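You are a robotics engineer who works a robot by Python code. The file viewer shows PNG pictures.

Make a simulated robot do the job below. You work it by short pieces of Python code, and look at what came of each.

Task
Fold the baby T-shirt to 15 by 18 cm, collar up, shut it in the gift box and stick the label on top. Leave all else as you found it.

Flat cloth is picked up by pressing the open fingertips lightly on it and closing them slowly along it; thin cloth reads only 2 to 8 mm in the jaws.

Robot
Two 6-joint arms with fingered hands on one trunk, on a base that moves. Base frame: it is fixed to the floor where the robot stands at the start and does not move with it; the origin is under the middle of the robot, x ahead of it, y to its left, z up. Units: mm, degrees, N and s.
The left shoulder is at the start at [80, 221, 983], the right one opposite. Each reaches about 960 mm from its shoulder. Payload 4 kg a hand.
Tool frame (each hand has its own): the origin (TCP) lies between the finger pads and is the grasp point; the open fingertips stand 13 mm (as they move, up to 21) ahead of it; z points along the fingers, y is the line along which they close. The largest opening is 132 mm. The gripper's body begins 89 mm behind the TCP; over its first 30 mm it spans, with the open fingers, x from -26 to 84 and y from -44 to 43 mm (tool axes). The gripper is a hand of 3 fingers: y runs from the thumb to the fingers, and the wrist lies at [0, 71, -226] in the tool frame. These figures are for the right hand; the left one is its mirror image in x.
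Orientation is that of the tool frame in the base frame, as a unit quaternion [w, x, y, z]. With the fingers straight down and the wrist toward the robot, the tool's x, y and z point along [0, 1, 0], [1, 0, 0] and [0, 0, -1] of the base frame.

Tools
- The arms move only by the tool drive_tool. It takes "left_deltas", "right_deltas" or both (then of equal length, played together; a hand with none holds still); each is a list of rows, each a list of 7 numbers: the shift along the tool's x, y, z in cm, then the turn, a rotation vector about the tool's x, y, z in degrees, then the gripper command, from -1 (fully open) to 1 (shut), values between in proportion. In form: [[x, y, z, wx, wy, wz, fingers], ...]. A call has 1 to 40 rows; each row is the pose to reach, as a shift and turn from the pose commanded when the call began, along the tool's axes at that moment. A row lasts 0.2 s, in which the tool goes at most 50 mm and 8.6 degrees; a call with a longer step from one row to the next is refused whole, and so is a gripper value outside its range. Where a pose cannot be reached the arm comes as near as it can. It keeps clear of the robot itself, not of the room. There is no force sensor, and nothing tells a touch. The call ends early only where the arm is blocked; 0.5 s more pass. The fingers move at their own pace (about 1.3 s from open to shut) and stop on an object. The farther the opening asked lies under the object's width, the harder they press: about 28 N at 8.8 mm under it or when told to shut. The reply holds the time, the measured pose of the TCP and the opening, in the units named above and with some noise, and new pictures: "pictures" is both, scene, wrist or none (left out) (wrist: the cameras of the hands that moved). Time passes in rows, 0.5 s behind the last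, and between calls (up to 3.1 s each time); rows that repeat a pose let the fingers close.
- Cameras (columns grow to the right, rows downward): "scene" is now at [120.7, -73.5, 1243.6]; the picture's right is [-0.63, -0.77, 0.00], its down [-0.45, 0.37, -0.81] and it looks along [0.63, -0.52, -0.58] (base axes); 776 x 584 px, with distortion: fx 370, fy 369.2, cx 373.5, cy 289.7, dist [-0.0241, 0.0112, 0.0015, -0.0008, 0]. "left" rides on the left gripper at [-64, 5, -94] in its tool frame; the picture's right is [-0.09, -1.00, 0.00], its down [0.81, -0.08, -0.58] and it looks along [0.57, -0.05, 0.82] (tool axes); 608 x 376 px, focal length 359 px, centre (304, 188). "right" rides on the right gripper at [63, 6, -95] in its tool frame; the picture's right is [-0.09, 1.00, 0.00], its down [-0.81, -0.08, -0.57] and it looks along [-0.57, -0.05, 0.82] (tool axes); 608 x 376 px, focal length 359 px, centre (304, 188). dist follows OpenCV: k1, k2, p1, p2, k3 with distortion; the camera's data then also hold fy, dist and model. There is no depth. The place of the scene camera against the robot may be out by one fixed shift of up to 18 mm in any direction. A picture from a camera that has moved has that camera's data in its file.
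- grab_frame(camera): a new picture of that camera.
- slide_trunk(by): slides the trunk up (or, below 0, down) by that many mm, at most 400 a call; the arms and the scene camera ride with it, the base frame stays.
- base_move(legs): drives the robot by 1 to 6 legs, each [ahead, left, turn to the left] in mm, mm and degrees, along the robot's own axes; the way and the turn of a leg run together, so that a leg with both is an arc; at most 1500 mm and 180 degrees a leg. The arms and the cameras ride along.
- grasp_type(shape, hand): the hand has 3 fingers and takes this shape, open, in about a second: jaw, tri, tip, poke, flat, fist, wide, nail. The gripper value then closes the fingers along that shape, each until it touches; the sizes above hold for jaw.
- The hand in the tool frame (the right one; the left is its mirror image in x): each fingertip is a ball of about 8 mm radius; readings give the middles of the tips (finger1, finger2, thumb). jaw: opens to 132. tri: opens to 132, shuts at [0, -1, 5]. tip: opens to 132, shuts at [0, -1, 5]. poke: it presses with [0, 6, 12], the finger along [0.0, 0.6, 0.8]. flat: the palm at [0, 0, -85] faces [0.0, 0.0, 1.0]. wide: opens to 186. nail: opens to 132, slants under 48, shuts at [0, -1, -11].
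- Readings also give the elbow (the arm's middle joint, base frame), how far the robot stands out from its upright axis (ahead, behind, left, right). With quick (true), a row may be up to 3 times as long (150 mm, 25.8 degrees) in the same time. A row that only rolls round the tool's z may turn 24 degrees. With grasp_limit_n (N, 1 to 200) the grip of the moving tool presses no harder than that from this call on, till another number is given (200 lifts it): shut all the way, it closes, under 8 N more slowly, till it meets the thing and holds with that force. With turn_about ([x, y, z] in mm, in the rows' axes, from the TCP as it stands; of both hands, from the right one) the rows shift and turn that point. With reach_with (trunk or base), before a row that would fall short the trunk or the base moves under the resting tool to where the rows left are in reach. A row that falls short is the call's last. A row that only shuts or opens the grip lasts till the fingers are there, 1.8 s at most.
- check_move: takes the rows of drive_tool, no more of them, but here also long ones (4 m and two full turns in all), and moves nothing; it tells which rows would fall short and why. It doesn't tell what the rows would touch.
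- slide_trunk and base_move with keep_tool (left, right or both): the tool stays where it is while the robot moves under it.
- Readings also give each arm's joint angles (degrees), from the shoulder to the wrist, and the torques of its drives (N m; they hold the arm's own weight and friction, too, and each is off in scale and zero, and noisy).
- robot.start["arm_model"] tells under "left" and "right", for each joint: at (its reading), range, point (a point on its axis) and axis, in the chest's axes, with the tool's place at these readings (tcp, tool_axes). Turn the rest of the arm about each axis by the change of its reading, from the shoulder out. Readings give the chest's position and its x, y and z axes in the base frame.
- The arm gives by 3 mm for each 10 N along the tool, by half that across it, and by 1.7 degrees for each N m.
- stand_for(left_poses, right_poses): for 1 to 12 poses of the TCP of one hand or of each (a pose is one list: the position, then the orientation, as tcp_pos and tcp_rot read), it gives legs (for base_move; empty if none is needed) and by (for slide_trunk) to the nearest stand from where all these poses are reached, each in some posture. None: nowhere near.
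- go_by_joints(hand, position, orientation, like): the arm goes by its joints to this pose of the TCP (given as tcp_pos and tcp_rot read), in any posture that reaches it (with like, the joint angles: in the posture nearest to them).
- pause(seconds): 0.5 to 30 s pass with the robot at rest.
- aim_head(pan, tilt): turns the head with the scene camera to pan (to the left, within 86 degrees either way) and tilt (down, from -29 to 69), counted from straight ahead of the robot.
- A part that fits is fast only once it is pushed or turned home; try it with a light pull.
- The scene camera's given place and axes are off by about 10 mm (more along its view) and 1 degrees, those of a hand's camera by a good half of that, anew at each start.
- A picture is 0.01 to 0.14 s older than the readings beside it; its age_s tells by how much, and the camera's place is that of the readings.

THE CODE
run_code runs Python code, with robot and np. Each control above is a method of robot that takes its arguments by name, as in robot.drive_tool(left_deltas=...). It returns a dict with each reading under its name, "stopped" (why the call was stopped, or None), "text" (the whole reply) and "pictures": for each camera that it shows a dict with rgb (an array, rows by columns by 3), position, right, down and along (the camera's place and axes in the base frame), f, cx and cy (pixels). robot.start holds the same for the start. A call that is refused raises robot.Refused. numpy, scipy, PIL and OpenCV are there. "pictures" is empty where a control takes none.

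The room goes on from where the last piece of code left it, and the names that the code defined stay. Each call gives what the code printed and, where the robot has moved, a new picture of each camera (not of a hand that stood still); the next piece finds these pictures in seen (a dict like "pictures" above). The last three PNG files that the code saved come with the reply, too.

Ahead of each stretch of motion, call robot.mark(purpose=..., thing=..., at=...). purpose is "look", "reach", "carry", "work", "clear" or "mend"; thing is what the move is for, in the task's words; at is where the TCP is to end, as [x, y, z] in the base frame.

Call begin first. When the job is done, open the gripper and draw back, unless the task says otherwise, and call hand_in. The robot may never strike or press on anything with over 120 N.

Request:
begin()

```text
The code runs in /workdir/runs/start0.
time_s: 0.0
left_tcp_pos: [281.6, 428.0, 393.3]
left_tcp_rot: [-0.004, 0.685, 0.685, 0.248]
left_grip_width: 131.9
left_shape: jaw
left_fingertips: [[-11.4, 74.3, 5.2], [12.0, 73.8, 4.8], [0.0, -75.4, 4.3]]
left_joint angles: [33.2, -23.5, 0.0, 118.4, -26.9, -101.5, -29.8]
left_joint torques: [0.47, 1.13, 0.34, 7.46, -0.37, 0.07, 0.05]
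left_elbow: [-16.0, 158.0, 624.0]
right_tcp_pos: [224.6, -349.3, 1027.2]
right_tcp_rot: [-0.001, 0.707, 0.707, -0.001]
right_grip_width: 131.9
right_shape: jaw
right_fingertips: [[11.3, 73.8, 4.7], [-11.5, 74.4, 5.0], [-0.2, -75.3, 4.6]]
right_joint angles: [30.9, 76.6, 0.0, 131.0, 21.4, 115.1, -15.2]
right_joint torques: [-0.51, 17.27, 0.06, -1.81, -0.13, -0.43, -0.01]
right_elbow: [401.0, -413.0, 933.0]
trunk travel left (down, up): [-235.0, 605.0]
robot x, y, heading: [-0.4, -3.0, -0.4]
stands out: [480.0, 290.0, 450.0, 490.0]
chest position: [1.5, -0.6, 982.8]
chest axes: [[1.0, 0.0, -0.0016], [0.0, 1.0, 0.0006], [0.0016, -0.0006, 1.0]]
head pan, tilt: [-39.4, 35.5]
at 0 s; pictures: scene, right, left
```

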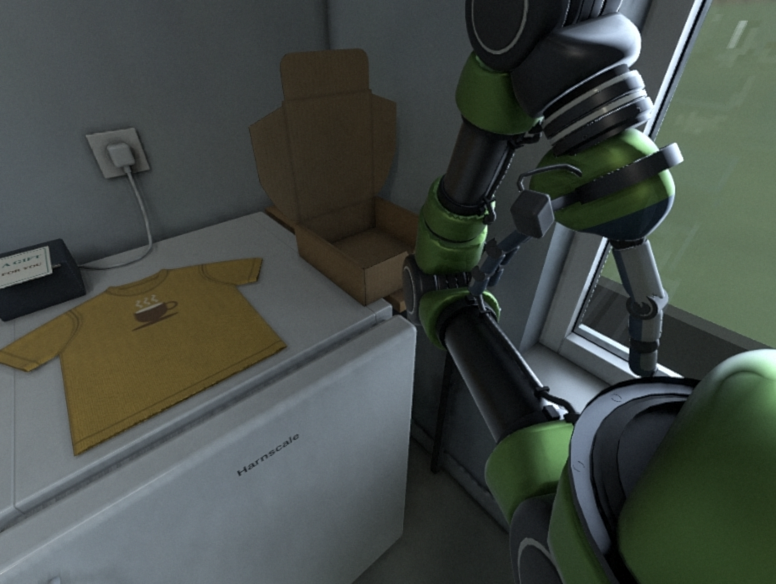

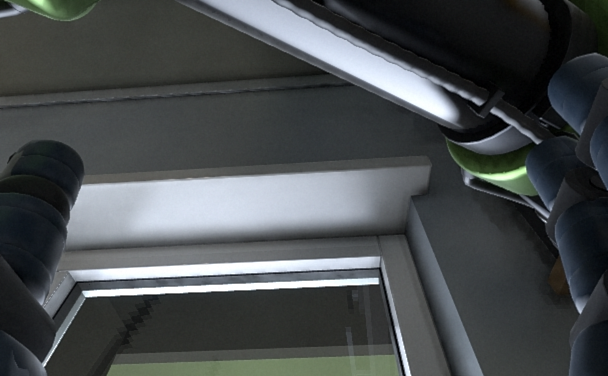

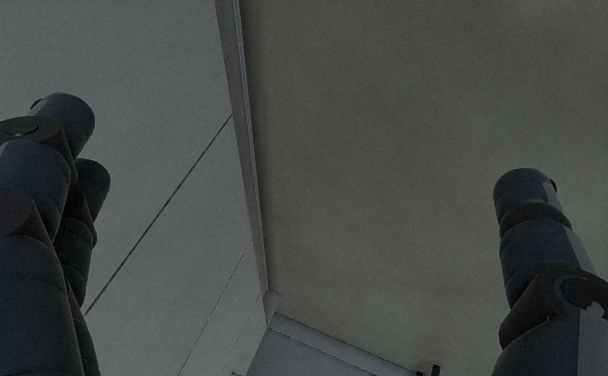

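```python
import json
s=robot.start
for k,v in s.items():
    if k not in('pictures','text'): print(k,v)
for k,v in s['pictures'].items():
    print(k,{a:b for a,b in v.items() if a!='rgb'})
from PIL import Image
im=Image.fromarray(s['pictures']['scene']['rgb'])
im.resize((1552,1168),Image.LANCZOS).save('a.png')
print([m for m in dir(robot) if not m.startswith('_')])
```

```text
stopped None
time_s 0.0
left_tcp_pos [281.6, 428.0, 393.3]
left_tcp_rot [-0.004, 0.685, 0.685, 0.248]
left_grip_width 131.9
left_shape jaw
left_fingertips [[-11.4, 74.3, 5.2], [12.0, 73.8, 4.8], [0.0, -75.4, 4.3]]
left_joint angles [33.2, -23.5, 0.0, 118.4, -26.9, -101.5, -29.8]
left_joint torques [0.47, 1.13, 0.34, 7.46, -0.37, 0.07, 0.05]
left_elbow [-16.0, 158.0, 624.0]
right_tcp_pos [224.6, -349.3, 1027.2]
right_tcp_rot [-0.001, 0.707, 0.707, -0.001]
right_grip_width 131.9
right_shape jaw
right_fingertips [[11.3, 73.8, 4.7], [-11.5, 74.4, 5.0], [-0.2, -75.3, 4.6]]
right_joint angles [30.9, 76.6, 0.0, 131.0, 21.4, 115.1, -15.2]
right_joint torques [-0.51, 17.27, 0.06, -1.81, -0.13, -0.43, -0.01]
right_elbow [401.0, -413.0, 933.0]
trunk travel left (down, up) [-235.0, 605.0]
robot x, y, heading [-0.4, -3.0, -0.4]
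stands out [480.0, 290.0, 450.0, 490.0]
chest position [1.5, -0.6, 982.8]
chest axes [[1.0, 0.0, -0.0016], [0.0, 1.0, 0.0006], [0.0016, -0.0006, 1.0]]
head pan, tilt [-39.4, 35.5]
arm_model {'left': {'at': [33.17, -23.52, 0.0, 118.39, -26.92, -101.53, -29.84], 'range': [[-107.0, 107.0], [-66.0, 124.0], [0.0, 0.0], [2.0, 147.0], [-164.0, 164.0], [-115.0, 115.0], [-172.0, 172.0]], 'point': [[78.3, 221.5, 103.7], [78.5, 221.5, 0.1], [41.0, 196.8, -103.1], [-17.1, 158.4, -359.0], [76.9, 219.8, -387.4], [270.8, 346.6, -367.4], [246.6, 367.8, -429.6]], 'axis': [[-0.0016, 0.0006, 1.0], [0.5471, -0.8371, 0.0014], [0.0, 0.0, 0.0], [0.5471, -0.8371, 0.0014], [-0.8339, -0.5452, -0.0858], [0.5207, -0.7256, -0.4498], [0.346, -0.3023, 0.8882]], 'slides': [False, False, False, False, False, False, False], 'tcp': [280.4, 428.5, -589.0], 'tool_axes': [[-0.0633, 0.937, 0.3436], [0.9395, -0.0602, 0.3372], [0.3367, 0.3441, -0.8765]]}, 'right': {'at': [30.89, 76.57, 0.0, 130.99, 21.37, 115.08, -15.2], 'range': [[-107.0, 107.0], [-66.0, 124.0], [0.0, 0.0], [2.0, 147.0], [-164.0, 164.0], [-115.0, 115.0], [-172.0, 172.0]], 'point': [[78.3, -220.1, 104.0], [78.5, -220.2, 0.4], [172.4, -276.4, -25.5], [399.1, -412.0, -49.1], [384.3, -403.2, 65.4], [291.7, -347.8, 271.4], [246.8, -347.9, 217.7]], 'axis': [[0.0016, -0.0006, -1.0], [-0.5134, -0.8582, -0.0003], [0.0, 0.0, 0.0], [-0.5134, -0.8582, -0.0003], [-0.3985, 0.2381, 0.8857], [-0.2011, -0.9649, 0.1689], [-0.6415, -0.0006, -0.7671]], 'slides': [False, False, False, False, False, False, False], 'tcp': [221.3, -348.0, 45.7], 'tool_axes': [[0.0, 1.0, -0.0008], [1.0, 0.0, 0.0017], [0.0017, -0.0008, -1.0]]}}
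scene {'position': array([ 120.7,  -73.5, 1243.6]), 'right': array([-6.342e-01, -7.732e-01,  5.000e-04]), 'down': array([-0.4505,  0.369 , -0.8129]), 'along': array([ 0.6284, -0.5157, -0.5824]), 'f': 370.0, 'cx': 373.5, 'cy': 289.7, 'fy': 369.2, 'dist': array([-0.0241,  0.0112,  0.0015, -0.0008,  0.    ]), 'model': 'radial', 'age_s': 0.112}
right {'position': array([ 231.8, -287. , 1122.4]), 'right': array([ 0.9957, -0.0926, -0.    ]), 'down': array([-0.0758, -0.8149,  0.5746]), 'along': array([-0.0532, -0.5722, -0.8185]), 'f': 359.1, 'cx': 304.0, 'cy': 188.0, 'age_s': 0.11}
left {'position': array([258.6, 335.2, 455. ]), 'right': array([-0.9303, -0.0262, -0.3659]), 'down': array([-0.3149,  0.5683,  0.7602]), 'along': array([ 0.1879,  0.8224, -0.537 ]), 'f': 359.1, 'cx': 304.0, 'cy': 188.0, 'age_s': 0.105}
['Refused', 'start']
at 0 s; pictures: a.png
```

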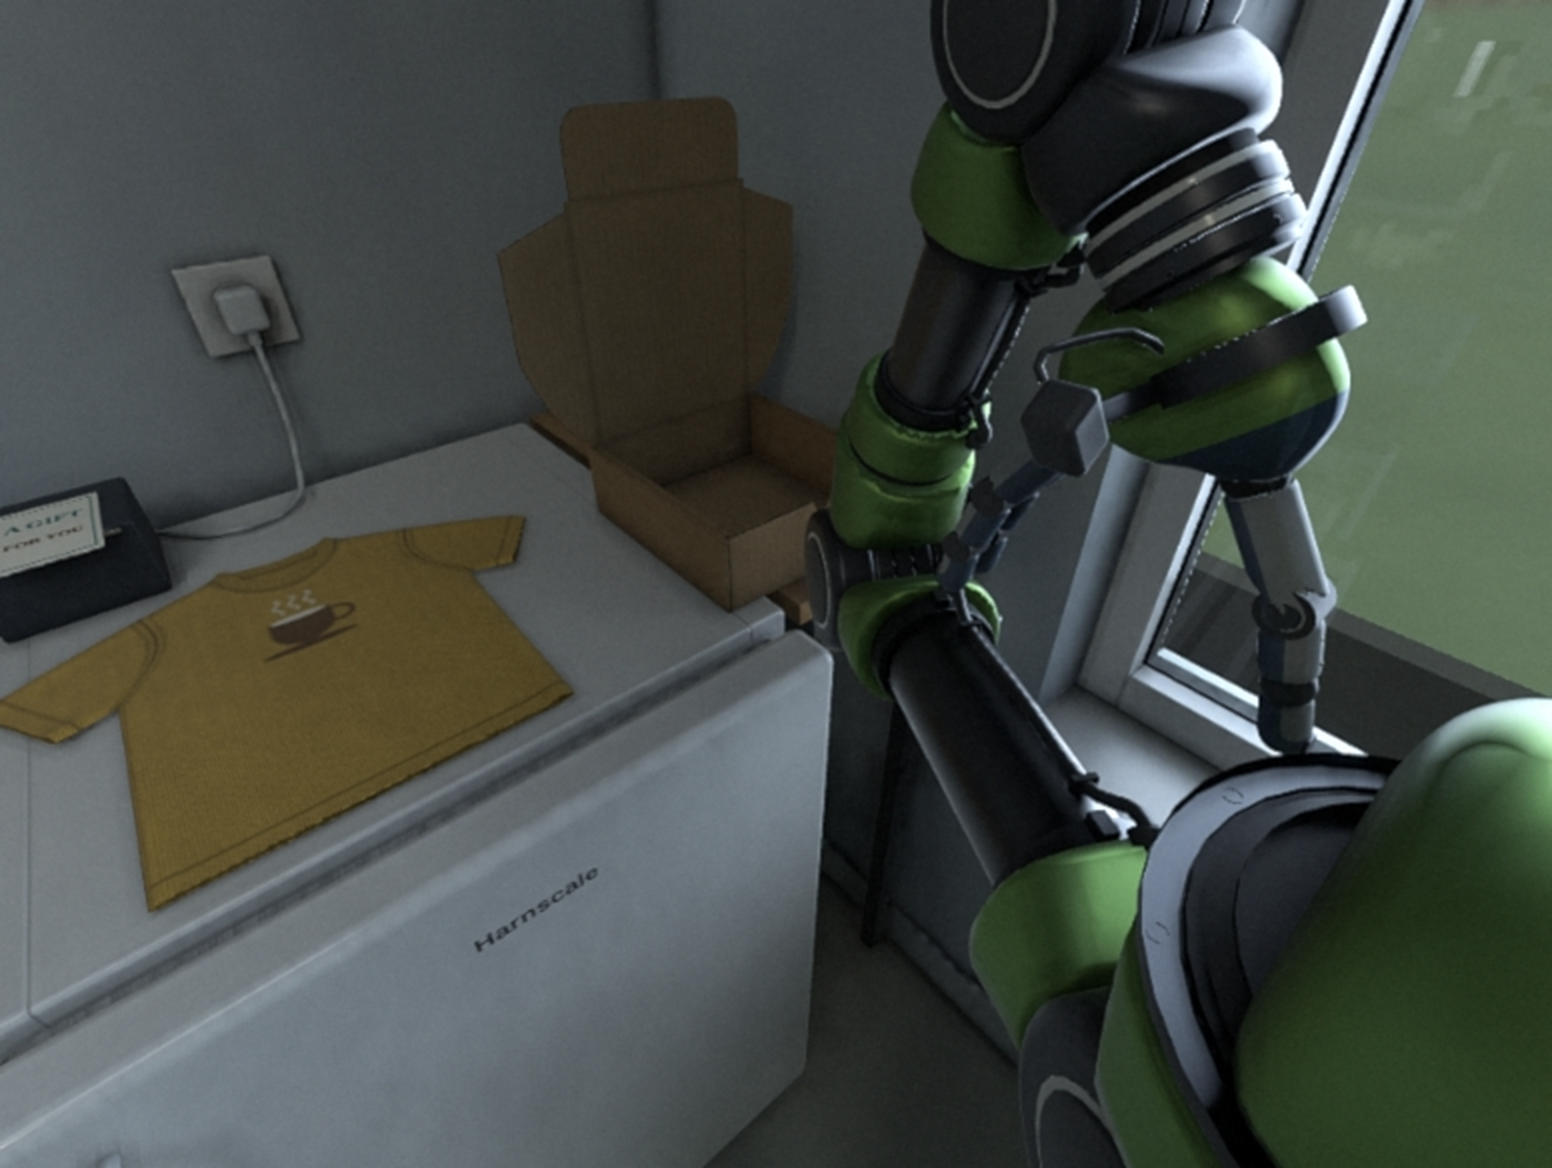

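```python
import cv2, numpy as np
from scipy.spatial.transform import Rotation as R
from PIL import Image, ImageDraw
np.set_printoptions(precision=1,suppress=True,linewidth=160)
P0=s['pictures']['scene']
def camK(p):
    return np.array([[p['f'],0,p['cx']],[0,p.get('fy',p['f']),p['cy']],[0,0,1.]]), np.array(p.get('dist',np.zeros(5)),float)
def camR(p): return np.array([p['right'],p['down'],p['along']],float).T
def ray(p,u,v):
    K,d=camK(p)
    x=cv2.undistortPoints(np.array([[[u,v]]],float),K,d)[0,0]
    r=camR(p)@np.array([x[0],x[1],1]); return r/np.linalg.norm(r)
def onz(p,u,v,z):
    r=ray(p,u,v); o=np.array(p['position'],float); return o+r*(z-o[2])/r[2]
def proj(p,X):
    X=np.atleast_2d(np.array(X,float)); K,d=camK(p)
    c=(X-np.array(p['position']))@camR(p)
    uv,_=cv2.projectPoints(c.reshape(-1,1,3),np.zeros(3),np.zeros(3),K,d)
    return uv.reshape(-1,2)
def tri(obs):
    A=np.zeros((3,3));b=np.zeros(3)
    for p,u,v in obs:
        r=ray(p,u,v);M=np.eye(3)-np.outer(r,r);A+=M;b+=M@np.array(p['position'])
    X=np.linalg.solve(A,b)
    return X,[ (proj(p,X)[0]-[u,v]).round(1) for p,u,v in obs]
def crop(p,box,sc,name,gain=1.0,grid=True):
    im=Image.fromarray(np.clip(255*(p['rgb']/255.*gain)**0.85,0,255).astype(np.uint8)).crop(box)
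    im=im.resize((int(im.width*sc),int(im.height*sc)),Image.BICUBIC)
    if grid:
        d=ImageDraw.Draw(im); st=20 if sc>=3 else 50
        for x in range((box[0]//st+1)*st,box[2],st):
            X=(x+.5-box[0])*sc; d.line([X,0,X,8],fill='red'); d.text((X+2,8),str(x),fill='red')
        for y in range((box[1]//st+1)*st,box[3],st):
            Y=(y+.5-box[1])*sc; d.line([0,Y,8,Y],fill='red'); d.text((10,Y-5),str(y),fill='red')
    im.save(name)
robot.mark(purpose='look',thing='baby T-shirt, gift box and label',at=[224.6,-349.3,1027.2])
r=robot.aim_head(pan=0,tilt=38)
P1=r['pictures']['scene']
print(r['text']); print({a:b for a,b in P1.items() if a!='rgb'})
crop(P1,(0,0,776,584),2,'a.png',1.3)
```

```text
time_s: 1.5
left_tcp_pos: [281.6, 428.3, 393.2]
left_tcp_rot: [-0.004, 0.685, 0.685, 0.248]
left_grip_width: 131.9
left_shape: jaw
left_fingertips: [[-11.4, 74.3, 5.2], [12.0, 73.8, 4.8], [0.0, -75.4, 4.3]]
left_joint angles: [33.2, -23.5, 0.0, 118.3, -27.0, -101.5, -29.9]
left_joint torques: [0.34, 0.88, 0.17, 7.46, -0.37, 0.06, 0.08]
left_elbow: [-16.0, 158.0, 624.0]
right_tcp_pos: [224.8, -349.3, 1027.6]
right_tcp_rot: [-0.001, 0.707, 0.707, 0.0]
right_grip_width: 131.9
right_shape: jaw
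right_fingertips: [[11.3, 73.8, 4.7], [-11.5, 74.4, 5.0], [-0.2, -75.3, 4.6]]
right_joint angles: [30.9, 76.6, 0.0, 130.9, 21.4, 115.1, -15.2]
right_joint torques: [-0.75, 17.2, 0.03, -1.84, -0.14, -0.5, 0.03]
right_elbow: [401.0, -412.0, 933.0]
trunk travel left (down, up): [-235.0, 605.0]
robot x, y, heading: [-0.4, -3.0, -0.4]
stands out: [480.0, 290.0, 450.0, 490.0]
chest position: [1.6, -0.6, 982.8]
chest axes: [[1.0, 0.0, -0.0016], [0.0, 1.0, 0.0006], [0.0016, -0.0006, 1.0]]
head pan, tilt: [0.1, 38.1]
{'position': array([ 144.3,   -0.6, 1238.6]), 'right': array([ 0., -1., -0.]), 'down': array([-0.6, -0. , -0.8]), 'along': array([ 0.8,  0. , -0.6]), 'f': 370.0, 'cx': 373.5, 'cy': 289.7, 'fy': 369.2, 'dist': array([-0.,  0.,  0., -0.,  0.]), 'model': 'radial', 'age_s': 0.111}
at 1 s; pictures: scene, a.png
```

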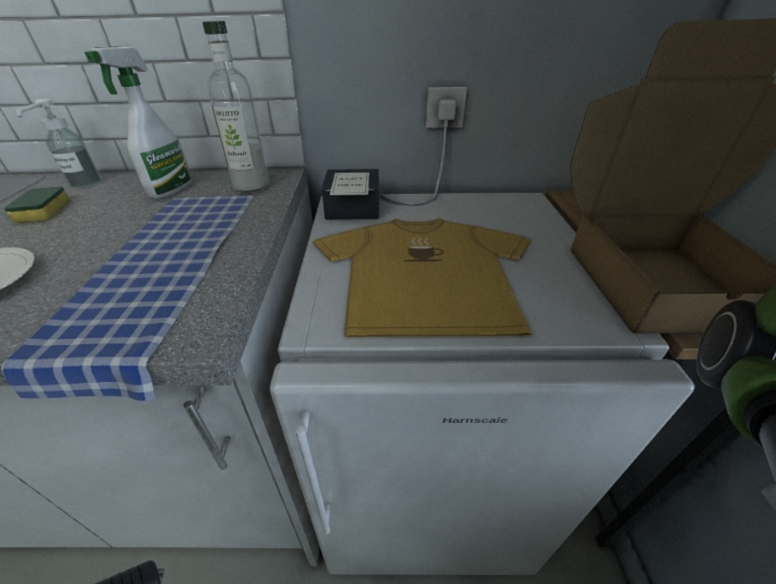

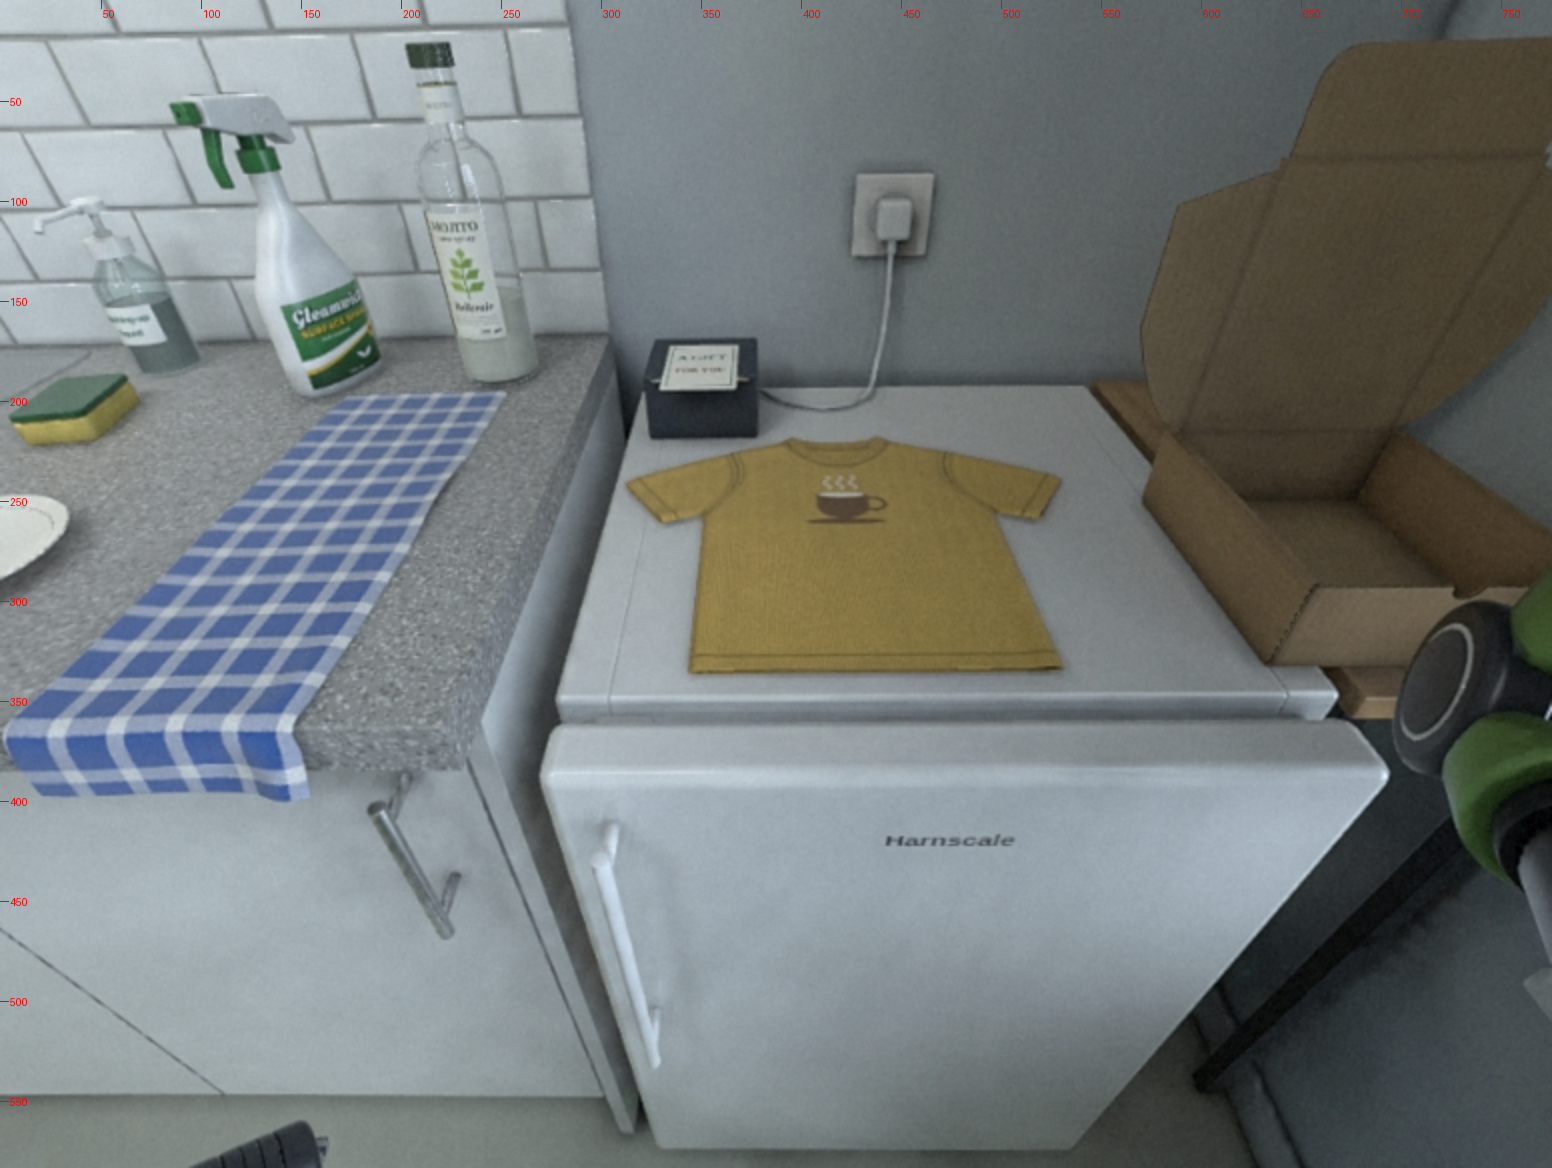

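```python
np.set_printoptions(precision=3,suppress=True,linewidth=160)
print({a:b for a,b in P1.items() if a!='rgb'})
crop(P1,(290,150,560,370),5,'a.png',1.4)
crop(P0,(0,220,310,480),4.5,'b.png',1.6)
crop(P0,(230,30,450,340),4.5,'c.png',2.2)
```

```text
{'position': array([ 144.3,   -0.6, 1238.6]), 'right': array([ 0.001, -1.   , -0.001]), 'down': array([-0.618, -0.   , -0.786]), 'along': array([ 0.786,  0.001, -0.618]), 'f': 370.0, 'cx': 373.5, 'cy': 289.7, 'fy': 369.2, 'dist': array([-0.024,  0.011,  0.002, -0.001,  0.   ]), 'model': 'radial', 'age_s': 0.111}
at 1 s; pictures: a.png, b.png, c.png
```

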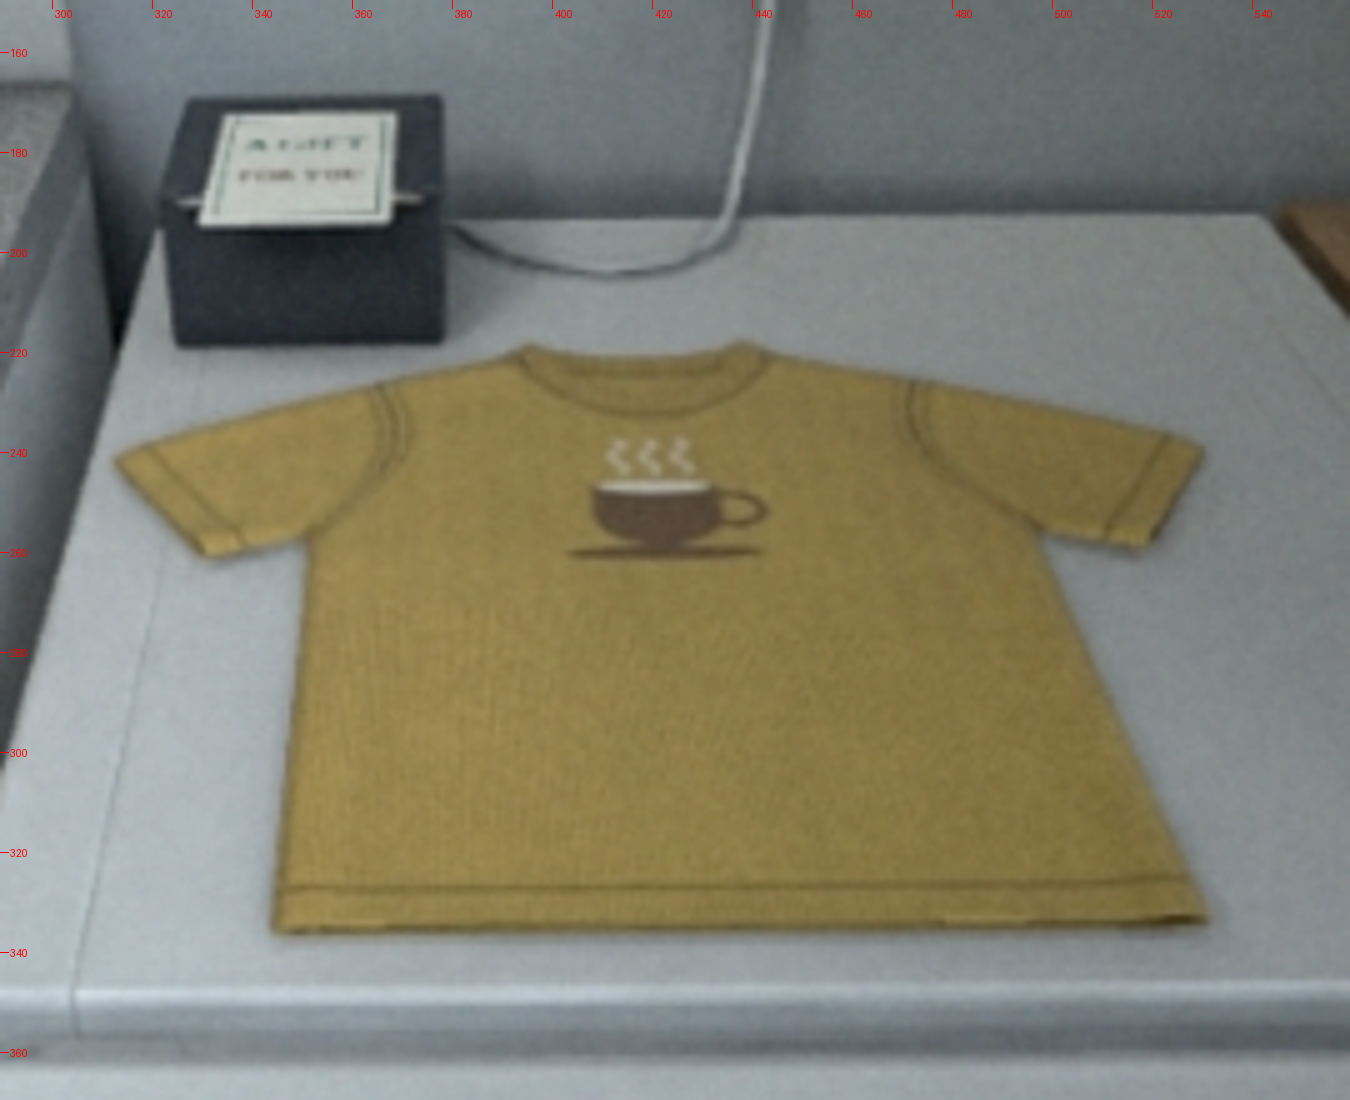

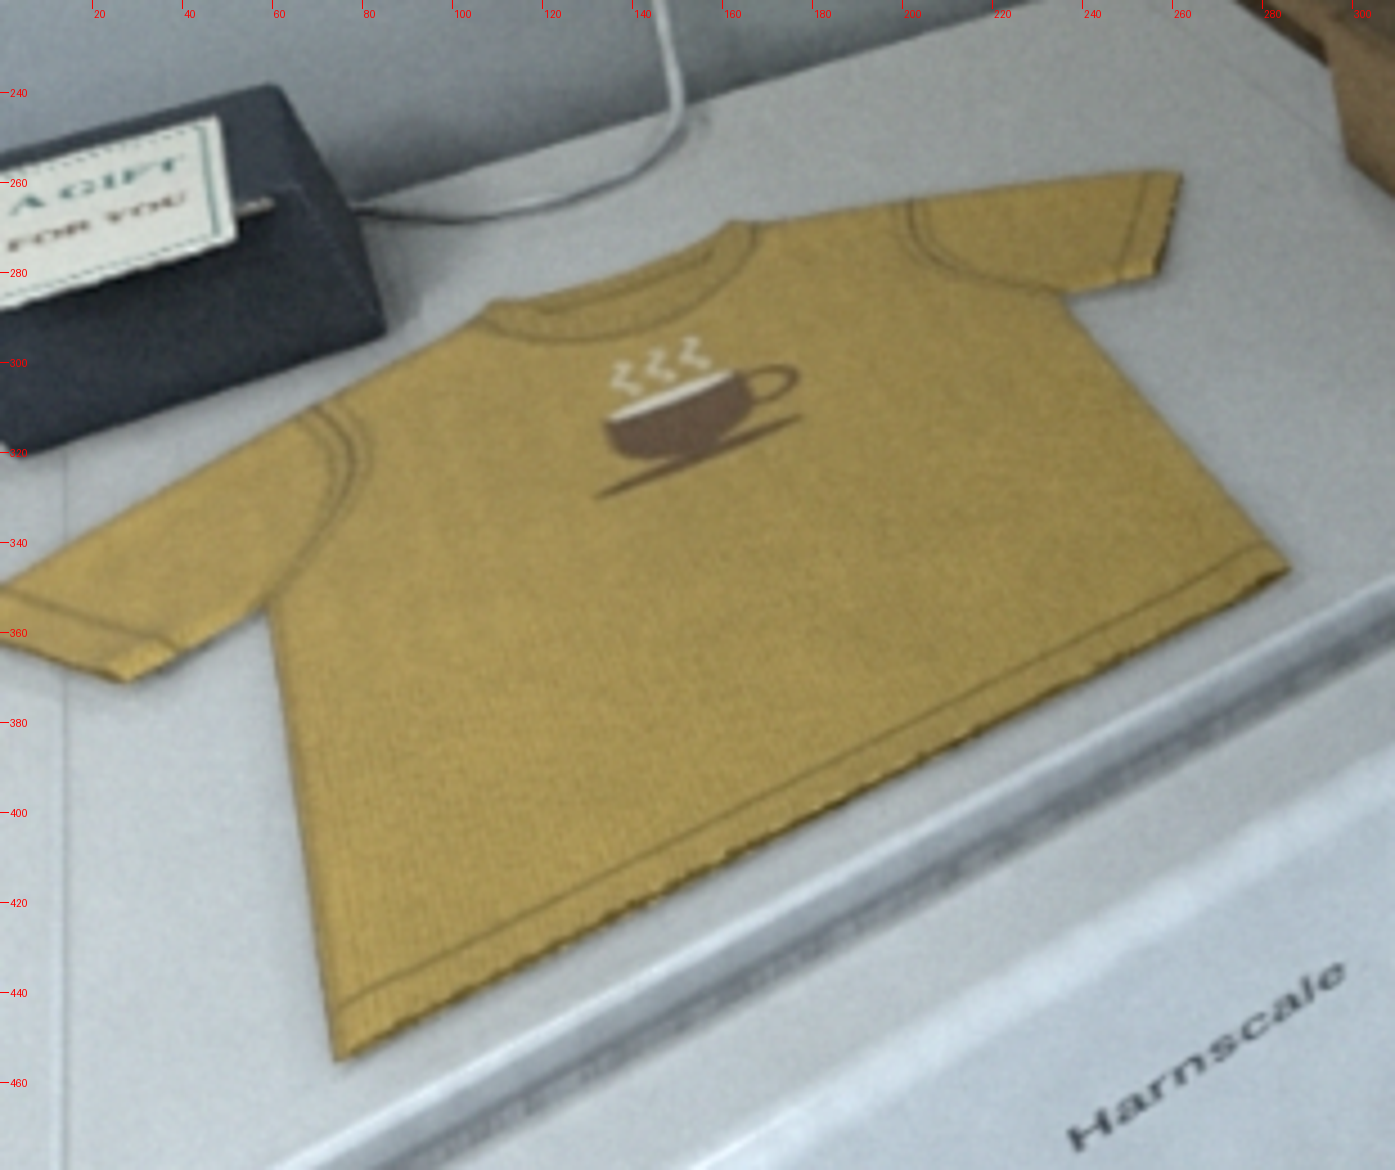

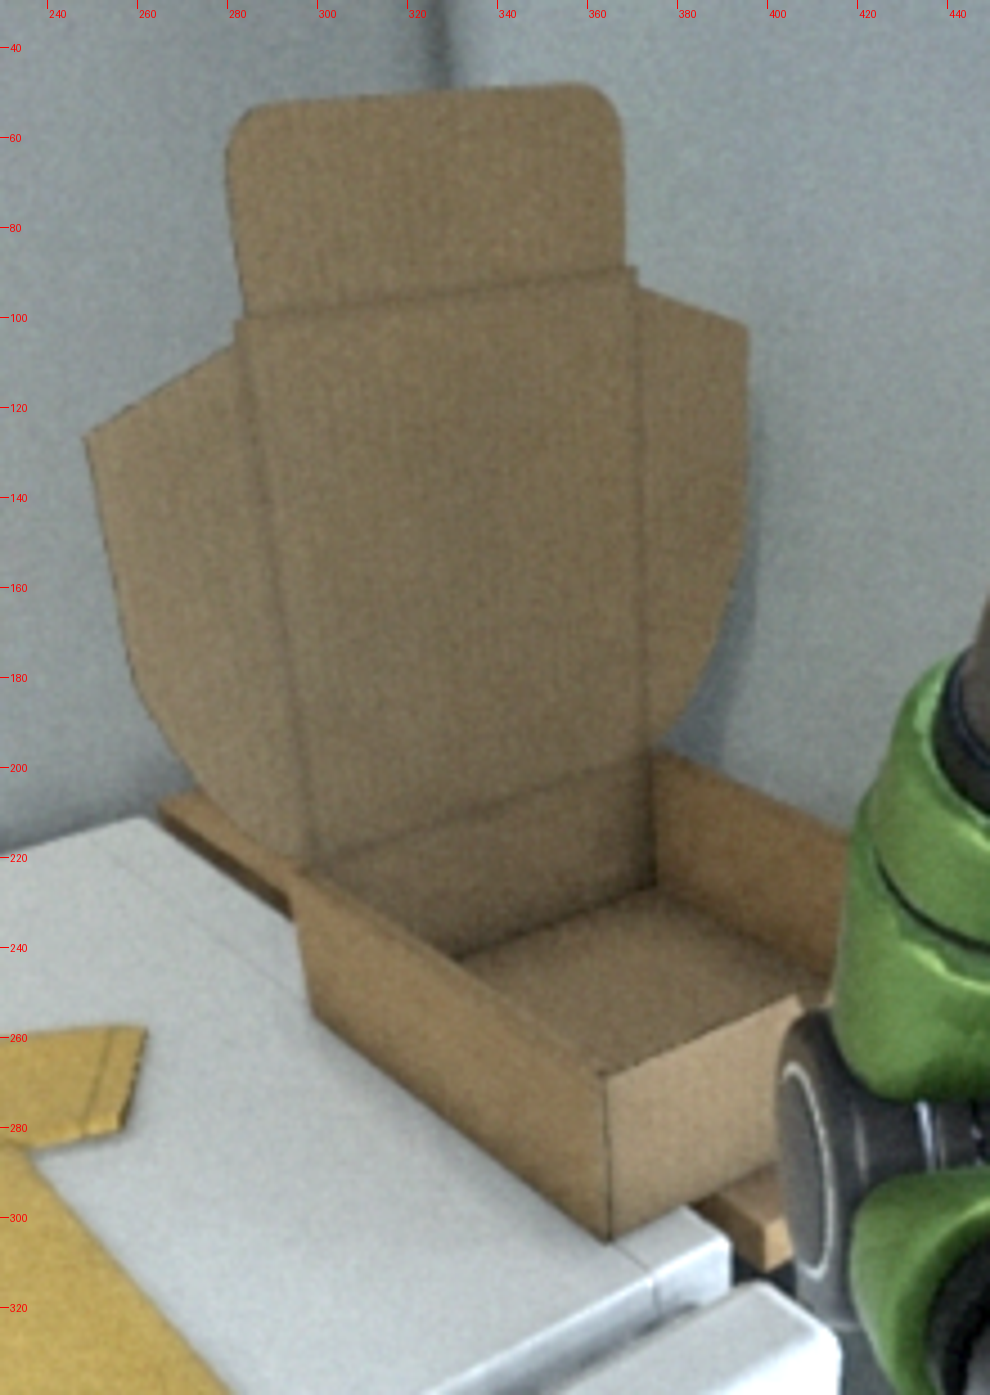

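```python
np.set_printoptions(precision=1,suppress=True,linewidth=160)
def A(x,y): return (290+x/5-.5,150+y/5-.5)
def B(x,y): return (x/4.5-.5,220+y/4.5-.5)
def C(x,y): return (230+x/4.5-.5,30+y/4.5-.5)
pts={'hemL':(A(274,934),B(335,1062)),'hemR':(A(1210,922),B(1292,570)),'slR_top':(A(1205,447),B(1183,172)),'slR_bot':(A(1150,546),B(1160,273)),
'pitR':(A(1040,537),B(1062,295)),'pitL':(A(310,540),B(267,607)),'slL_bot':(A(205,556),B(125,683)),'colL':(A(530,343),B(495,300)),'colR':(A(745,340),B(735,220)),
'saucL':(A(567,553),B(595,497)),'saucR':(A(765,551),B(803,417)),'lab_fr':(A(391,224),B(236,241)),'lab_br':(A(396,112),B(219,116)),'disp_fr_bot':(A(444,343),B(385,332)),
'fridge_br':(A(1262,214),C(143,817)),
'box_fl_bot':((634.5,331.5),C(610,1243)),'box_fl_top':((657.5,293.5),C(606,1076)),'box_bl_bot':((571,249),C(312,1012)),'lid_tl':((640,78.5),C(235,321)),'flapL':((589,102),C(83,437))}
for k,(a,b) in pts.items():
    X,e=tri([(P1,*a),(P0,*b)]); print(k,X,e, onz(P1,*a,850))
crop(P1,(550,0,776,380),3.5,'a.png',2.2)
```

```text
hemL [506.9  41.  863. ] [array([-0.1,  4.4]), array([-2.2, -5.1])] [528.4  42.8 850. ]
hemR [ 516.8 -226.9  857.4] [array([0.2, 4.5]), array([-1.9, -3.8])] [ 533.2 -234.1  850. ]
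slR_top [ 780.5 -313.6  858.9] [array([0.2, 3.8]), array([-1.7, -3.3])] [ 810.7 -325.7  850. ]
slR_bot [ 709.9 -269.5  858.4] [array([0.2, 3.9]), array([-1.8, -3.4])] [ 735.8 -279.2  850. ]
pitR [ 721.4 -231.9  856.2] [array([0. , 3.2]), array([-1.4, -2.9])] [ 741.9 -238.5  850. ]
pitL [702.2  39.5 866. ] [array([0.3, 3.8]), array([-2.7, -4.1])] [739.2  42.4 850. ]
slL_bot [692.5  76.5 865.2] [array([0.3, 4. ]), array([-3. , -4.4])] [728.2  81.6 850. ]
colL [858.8 -47.9 863.4] [array([0.4, 3.7]), array([-2.6, -3.8])] [902.2 -49.4 850. ]
colR [ 864.3 -141.2  861.9] [array([0.4, 3.8]), array([-2.3, -3.7])] [ 905.5 -147.3  850. ]
saucL [702.9 -53.8 859.7] [array([0.2, 3.8]), array([-2.3, -3.9])] [730.2 -55.5 850. ]
saucR [ 688.  -122.6  870.1] [array([0.3, 4.2]), array([-2.3, -4. ])] [ 731.8 -130.9  850. ]
lab_fr [810.6  10.4 939.7] [array([0.5, 3.7]), array([-3., -4.])] [1033.1   15.3  850. ]
lab_br [932.4   9.5 937.6] [array([0.6, 3.7]), array([-3.1, -3.9])] [1190.2   14.5  850. ]
disp_fr_bot [852.3 -10.7 867.4] [array([0.4, 3.4]), array([-2.5, -3.6])] [902.2 -10.5 850. ]
fridge_br [ 994.7 -412.9  864. ] [array([0.3, 3.7]), array([-1.7, -3.1])] [1049.3 -435.8  850. ]
box_fl_bot [ 517.8 -376.6  860.2] [array([0.5, 5. ]), array([-2. , -3.7])] [ 538.2 -391.7  850. ]
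box_fl_top [ 530.1 -387.   922.9] [array([0. , 3.9]), array([-1.3, -3. ])] [ 629.7 -482.6  850. ]
box_bl_bot [ 737.3 -375.5  862.9] [array([0.1, 3.8]), array([-1.5, -3.1])] [ 771.6 -394.   850. ]
lid_tl [ 753.8 -390.7 1148. ] [array([-0.6,  4.3]), array([-1.3, -3.5])] [ 2929.4 -1775.7   850. ]
flapL [ 732.3 -315.5 1120.3] [array([-0.3,  4.2]), array([-1.5, -3.6])] [ 2170.7 -1080.6   850. ]
at 1 s; pictures: a.png
```

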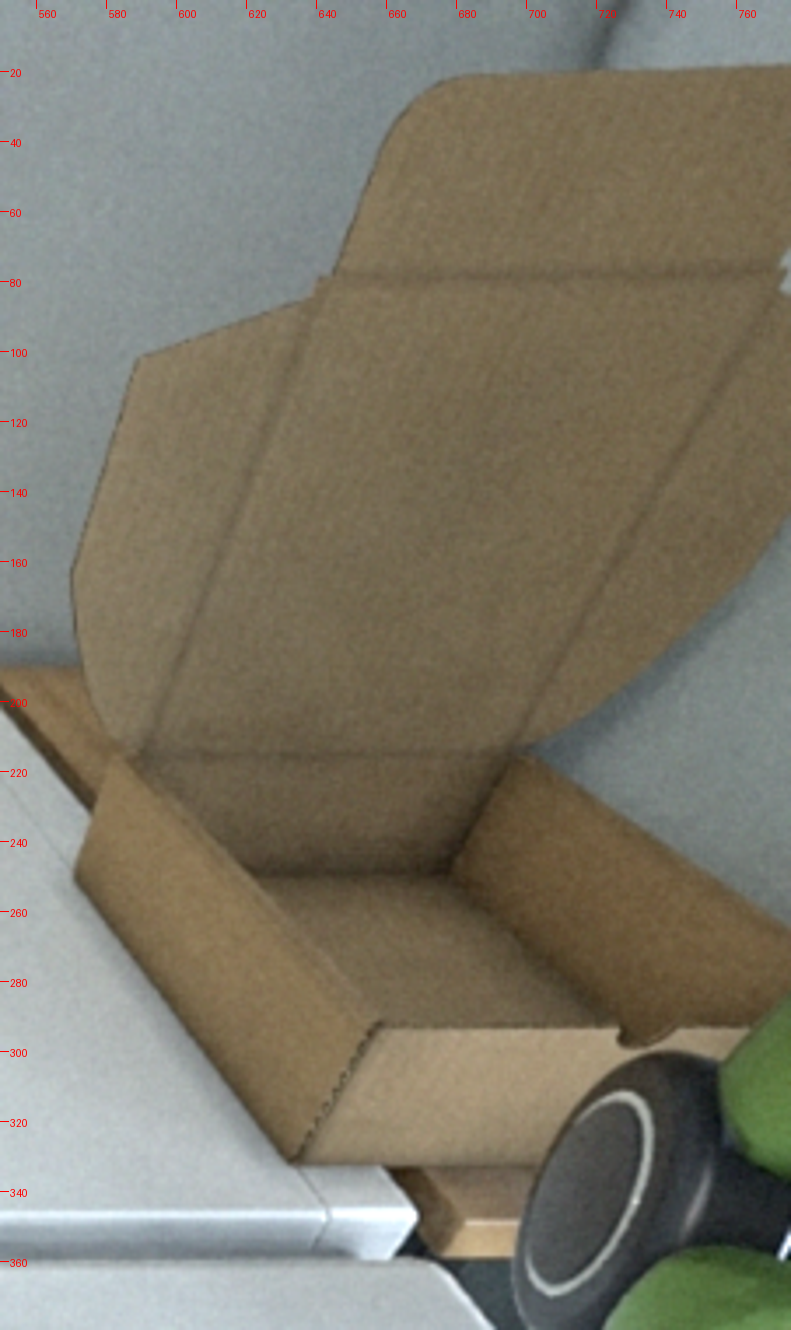

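```python
import pickle, copy
from scipy.optimize import least_squares
AM=s['arm_model']
def q2R(q): return R.from_quat([q[1],q[2],q[3],q[0]]).as_matrix()
def R2q(M):
    q=R.from_matrix(M).as_quat(); return [float(q[3]),float(q[0]),float(q[1]),float(q[2])]
JI=[0,1,3,4,5,6]
def rotm(ax,a):
    x,y,z=ax;c=np.cos(a);s_=np.sin(a);C_=1-c
    return np.array([[c+x*x*C_,x*y*C_-z*s_,x*z*C_+y*s_],[y*x*C_+z*s_,c+y*y*C_,y*z*C_-x*s_],[z*x*C_-y*s_,z*y*C_+x*s_,c+z*z*C_]])
MOD={}
for h in('left','right'):
    m=AM[h]; ax=np.array(m['axis'],float)[JI]; ax/=np.linalg.norm(ax,axis=1)[:,None]
    MOD[h]=dict(at=np.array(m['at'])[JI],rng=np.array(m['range'])[JI],pt=np.array(m['point'],float)[JI],ax=ax,tcp=np.array(m['tcp'],float),T=R.from_matrix(np.array(m['tool_axes']).T).as_matrix())
def fk(h,q,ch):
    m=MOD[h]; Rm=ch[1].copy(); t=ch[0].copy(); pts=[];axs=[]
    for i in range(6):
        pts.append(Rm@m['pt'][i]+t); axs.append(Rm@m['ax'][i])
        Ri=rotm(m['ax'][i],np.radians(q[i]-m['at'][i]))
        t=t+Rm@(m['pt'][i]-Ri@m['pt'][i]); Rm=Rm@Ri
    return Rm@m['tcp']+t, Rm@m['T'], np.array(pts), np.array(axs)
def ik(h,p,M,q0,ch,it=60):
    q=np.array(q0,float); rg=MOD[h]['rng']
    for k in range(it):
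        x,T,pts,axs=fk(h,q,ch)
        e=np.r_[p-x,200*R.from_matrix(M@T.T).as_rotvec()]
        if np.linalg.norm(e)<0.05: break
        J=np.vstack([np.cross(axs,x-pts).T,200*axs.T])
        dq=np.degrees(np.linalg.solve(J.T@J+25*np.eye(6),J.T@e))
        dq*=min(1,15/np.abs(dq).max())
        q=np.clip(q+dq,rg[:,0],rg[:,1])
    return q,np.linalg.norm(e)
def ik_all(h,p,M,ch):
    out=[]
    for j5 in(-120,-40,40,120):
        for j6 in(-60,60):
            for j7 in(-110,0,110):
                q,e=ik(h,np.array(p,float),M,[0,40,70,j5,j6,j7],ch)
                if e<1 and not any(np.abs(q-o).max()<3 for o in out): out.append(q)
    return out
def chest(r): return (np.array(r['chest position'],float),np.array(r['chest axes'],float).T)
def joints(r,h): return np.array(r[h+'_joint angles'])[JI]
def down(yaw,tilt=0,tdir=0):
    # fingers down; tool y (thumb->fingers) points along heading yaw; fingers then lean by tilt toward heading tdir
    y=np.array([np.cos(np.radians(yaw)),np.sin(np.radians(yaw)),0]); z=np.array([0,0,-1.]); M=np.c_[np.cross(y,z),y,z]
    a=np.array([np.sin(np.radians(tdir)),-np.cos(np.radians(tdir)),0])
    return rotm(a,np.radians(tilt))@M
for h in('left','right'):
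    x,T,pts,_=fk(h,joints(r,h),chest(r)); print(x,r[h+'_tcp_pos'],R2q(T),pts)
    print('wrist in tool',T.T@(pts[4]-x),T.T@(pts[5]-x))
for dz in(200,300,400):
  ch=(np.array([60,-90,983.+dz]),np.eye(3))
  for h,p,yaw in[('left',(530,20,870),180),('left',(530,20,870),90),('left',(530,20,870),-90),('left',(880,20,870),180),('left',(880,20,870),90),('left',(530,20,1240),180),('right',(530,-210,870),180),('right',(530,-210,870),-90),('right',(880,-210,870),180)]:
    print(dz,h,p,yaw,[(q.round().tolist(),fk(h,q,ch)[2][2].round().tolist()) for q in ik_all(h,p,down(yaw),ch)])
```

```text
[280.7 428.5 393.2] [281.6, 428.3, 393.2] [-0.00393505177581324, 0.6849531950510014, 0.6851773120005415, 0.24770080152607268] [[  80.1  220.8 1086.5]
 [  80.1  220.9  982.9]
 [ -15.9  158.   623.9]
 [  78.   219.5  595.2]
 [ 271.8  346.4  614.7]
 [ 247.4  367.7  552.6]]
wrist in tool [   0.    70.6 -225.6] [   0.    25.7 -172. ]
[ 223.1 -348.8 1028.3] [224.8, -349.3, 1027.6] [-0.000228390476677925, 0.706983424104047, 0.7072300554225678, -0.000185975533919815] [[  80.1 -220.8 1086.5]
 [  80.1 -220.8  982.9]
 [ 400.6 -412.6  933. ]
 [ 386.1 -404.  1047.6]
 [ 294.  -348.8 1253.9]
 [ 249.  -348.9 1200.3]]
wrist in tool [   0.    70.8 -225.6] [  -0.    25.8 -172. ]
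200 left (530, 20, 870) 180 [([-19.0, 13.0, 134.0, -13.0, -109.0, -169.0], [256.0, 91.0, 827.0])]
200 left (530, 20, 870) 90 []
200 left (530, 20, 870) -90 []
200 left (880, 20, 870) 180 [([-9.0, 60.0, 48.0, -7.0, -68.0, -170.0], [477.0, 75.0, 1027.0])]
200 left (880, 20, 870) 90 []
200 left (530, 20, 1240) 180 []
200 right (530, -210, 870) 180 [([-17.0, 13.0, 135.0, -12.0, -109.0, -170.0], [254.0, -274.0, 827.0])]
200 right (530, -210, 870) -90 []
200 right (880, -210, 870) 180 [([-9.0, 59.0, 49.0, -6.0, -69.0, -171.0], [476.0, -260.0, 1024.0])]
300 left (530, 20, 870) 180 [([-19.0, 2.0, 127.0, -12.0, -91.0, -165.0], [186.0, 115.0, 910.0])]
300 left (530, 20, 870) 90 [([-6.0, 9.0, 118.0, 44.0, -114.0, 120.0], [236.0, 121.0, 919.0]), ([-6.0, 9.0, 118.0, -136.0, 114.0, -60.0], [236.0, 121.0, 919.0])]
300 left (530, 20, 870) -90 []
300 left (880, 20, 870) 180 [([-9.0, 57.0, 36.0, -7.0, -54.0, -168.0], [470.0, 76.0, 1113.0])]
300 left (880, 20, 870) 90 []
300 left (530, 20, 1240) 180 []
300 right (530, -210, 870) 180 [([-17.0, 1.0, 128.0, -11.0, -90.0, -167.0], [183.0, -297.0, 909.0])]
300 right (530, -210, 870) -90 [([-4.0, 9.0, 118.0, 45.0, -115.0, 119.0], [235.0, -303.0, 919.0]), ([-4.0, 9.0, 118.0, -135.0, 115.0, -61.0], [235.0, -303.0, 919.0])]
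300 right (880, -210, 870) 180 [([-9.0, 57.0, 37.0, -7.0, -55.0, -170.0], [469.0, -261.0, 1109.0])]
400 left (530, 20, 870) 180 [([-19.0, -5.0, 116.0, -13.0, -73.0, -161.0], [145.0, 129.0, 1006.0])]
400 left (530, 20, 870) 90 [([-6.0, 3.0, 107.0, 41.0, -102.0, 108.0], [198.0, 125.0, 1011.0]), ([-6.0, 3.0, 107.0, -139.0, 102.0, -72.0], [198.0, 125.0, 1011.0])]
400 left (530, 20, 870) -90 []
400 left (880, 20, 870) 180 []
400 left (880, 20, 870) 90 []
400 left (530, 20, 1240) 180 []
400 right (530, -210, 870) 180 [([-17.0, -5.0, 117.0, -12.0, -73.0, -163.0], [142.0, -309.0, 1007.0])]
400 right (530, -210, 870) -90 [([-4.0, 3.0, 107.0, 41.0, -103.0, 107.0], [197.0, -306.0, 1011.0]), ([-4.0, 3.0, 107.0, -139.0, 103.0, -73.0], [197.0, -306.0, 1011.0])]
400 right (880, -210, 870) 180 []
at 1 s; pictures: none, as the robot has not moved
```

```python
robot.mark(purpose='reach',thing='baby T-shirt',at=[225,-349,1347])
r=robot.slide_trunk(by=320)
P2=robot.grab_frame(camera='scene')['pictures']['scene']
robot.mark(purpose='look',thing='baby T-shirt',at=[225,-349,1347])
r=robot.aim_head(pan=-12,tilt=56)
P3=r['pictures']['scene']
print(r['text'])
crop(P2,(0,0,776,584),2,'a.png',1.3)
crop(P3,(0,0,776,584),2,'b.png',1.3)
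```

```text
time_s: 7.3
left_tcp_pos: [281.7, 428.0, 713.2]
left_tcp_rot: [-0.004, 0.685, 0.685, 0.248]
left_grip_width: 131.9
left_shape: jaw
left_fingertips: [[-11.4, 74.3, 5.2], [12.0, 73.8, 4.8], [0.0, -75.4, 4.3]]
left_joint angles: [33.2, -23.5, 0.0, 118.5, -27.0, -101.6, -29.9]
left_joint torques: [0.26, 0.96, 0.26, 7.6, -0.38, 0.05, 0.08]
left_elbow: [-16.0, 158.0, 944.0]
right_tcp_pos: [225.1, -349.6, 1347.0]
right_tcp_rot: [-0.001, 0.707, 0.707, 0.0]
right_grip_width: 131.9
right_shape: jaw
right_fingertips: [[11.3, 73.8, 4.7], [-11.5, 74.4, 5.0], [-0.2, -75.3, 4.6]]
right_joint angles: [30.9, 76.6, 0.0, 130.9, 21.4, 115.1, -15.2]
right_joint torques: [-0.24, 17.61, -0.12, -1.72, -0.13, -0.47, 0.0]
right_elbow: [401.0, -413.0, 1252.0]
trunk travel left (down, up): [-555.0, 285.0]
robot x, y, heading: [-0.4, -3.0, -0.4]
stands out: [490.0, 290.0, 450.0, 490.0]
chest position: [2.1, -0.8, 1302.3]
chest axes: [[1.0, 0.0, -0.0016], [0.0, 1.0, 0.0006], [0.0016, -0.0006, 1.0]]
head pan, tilt: [-12.1, 56.1]
at 7 s; pictures: scene, right, left, a.png, b.png
```

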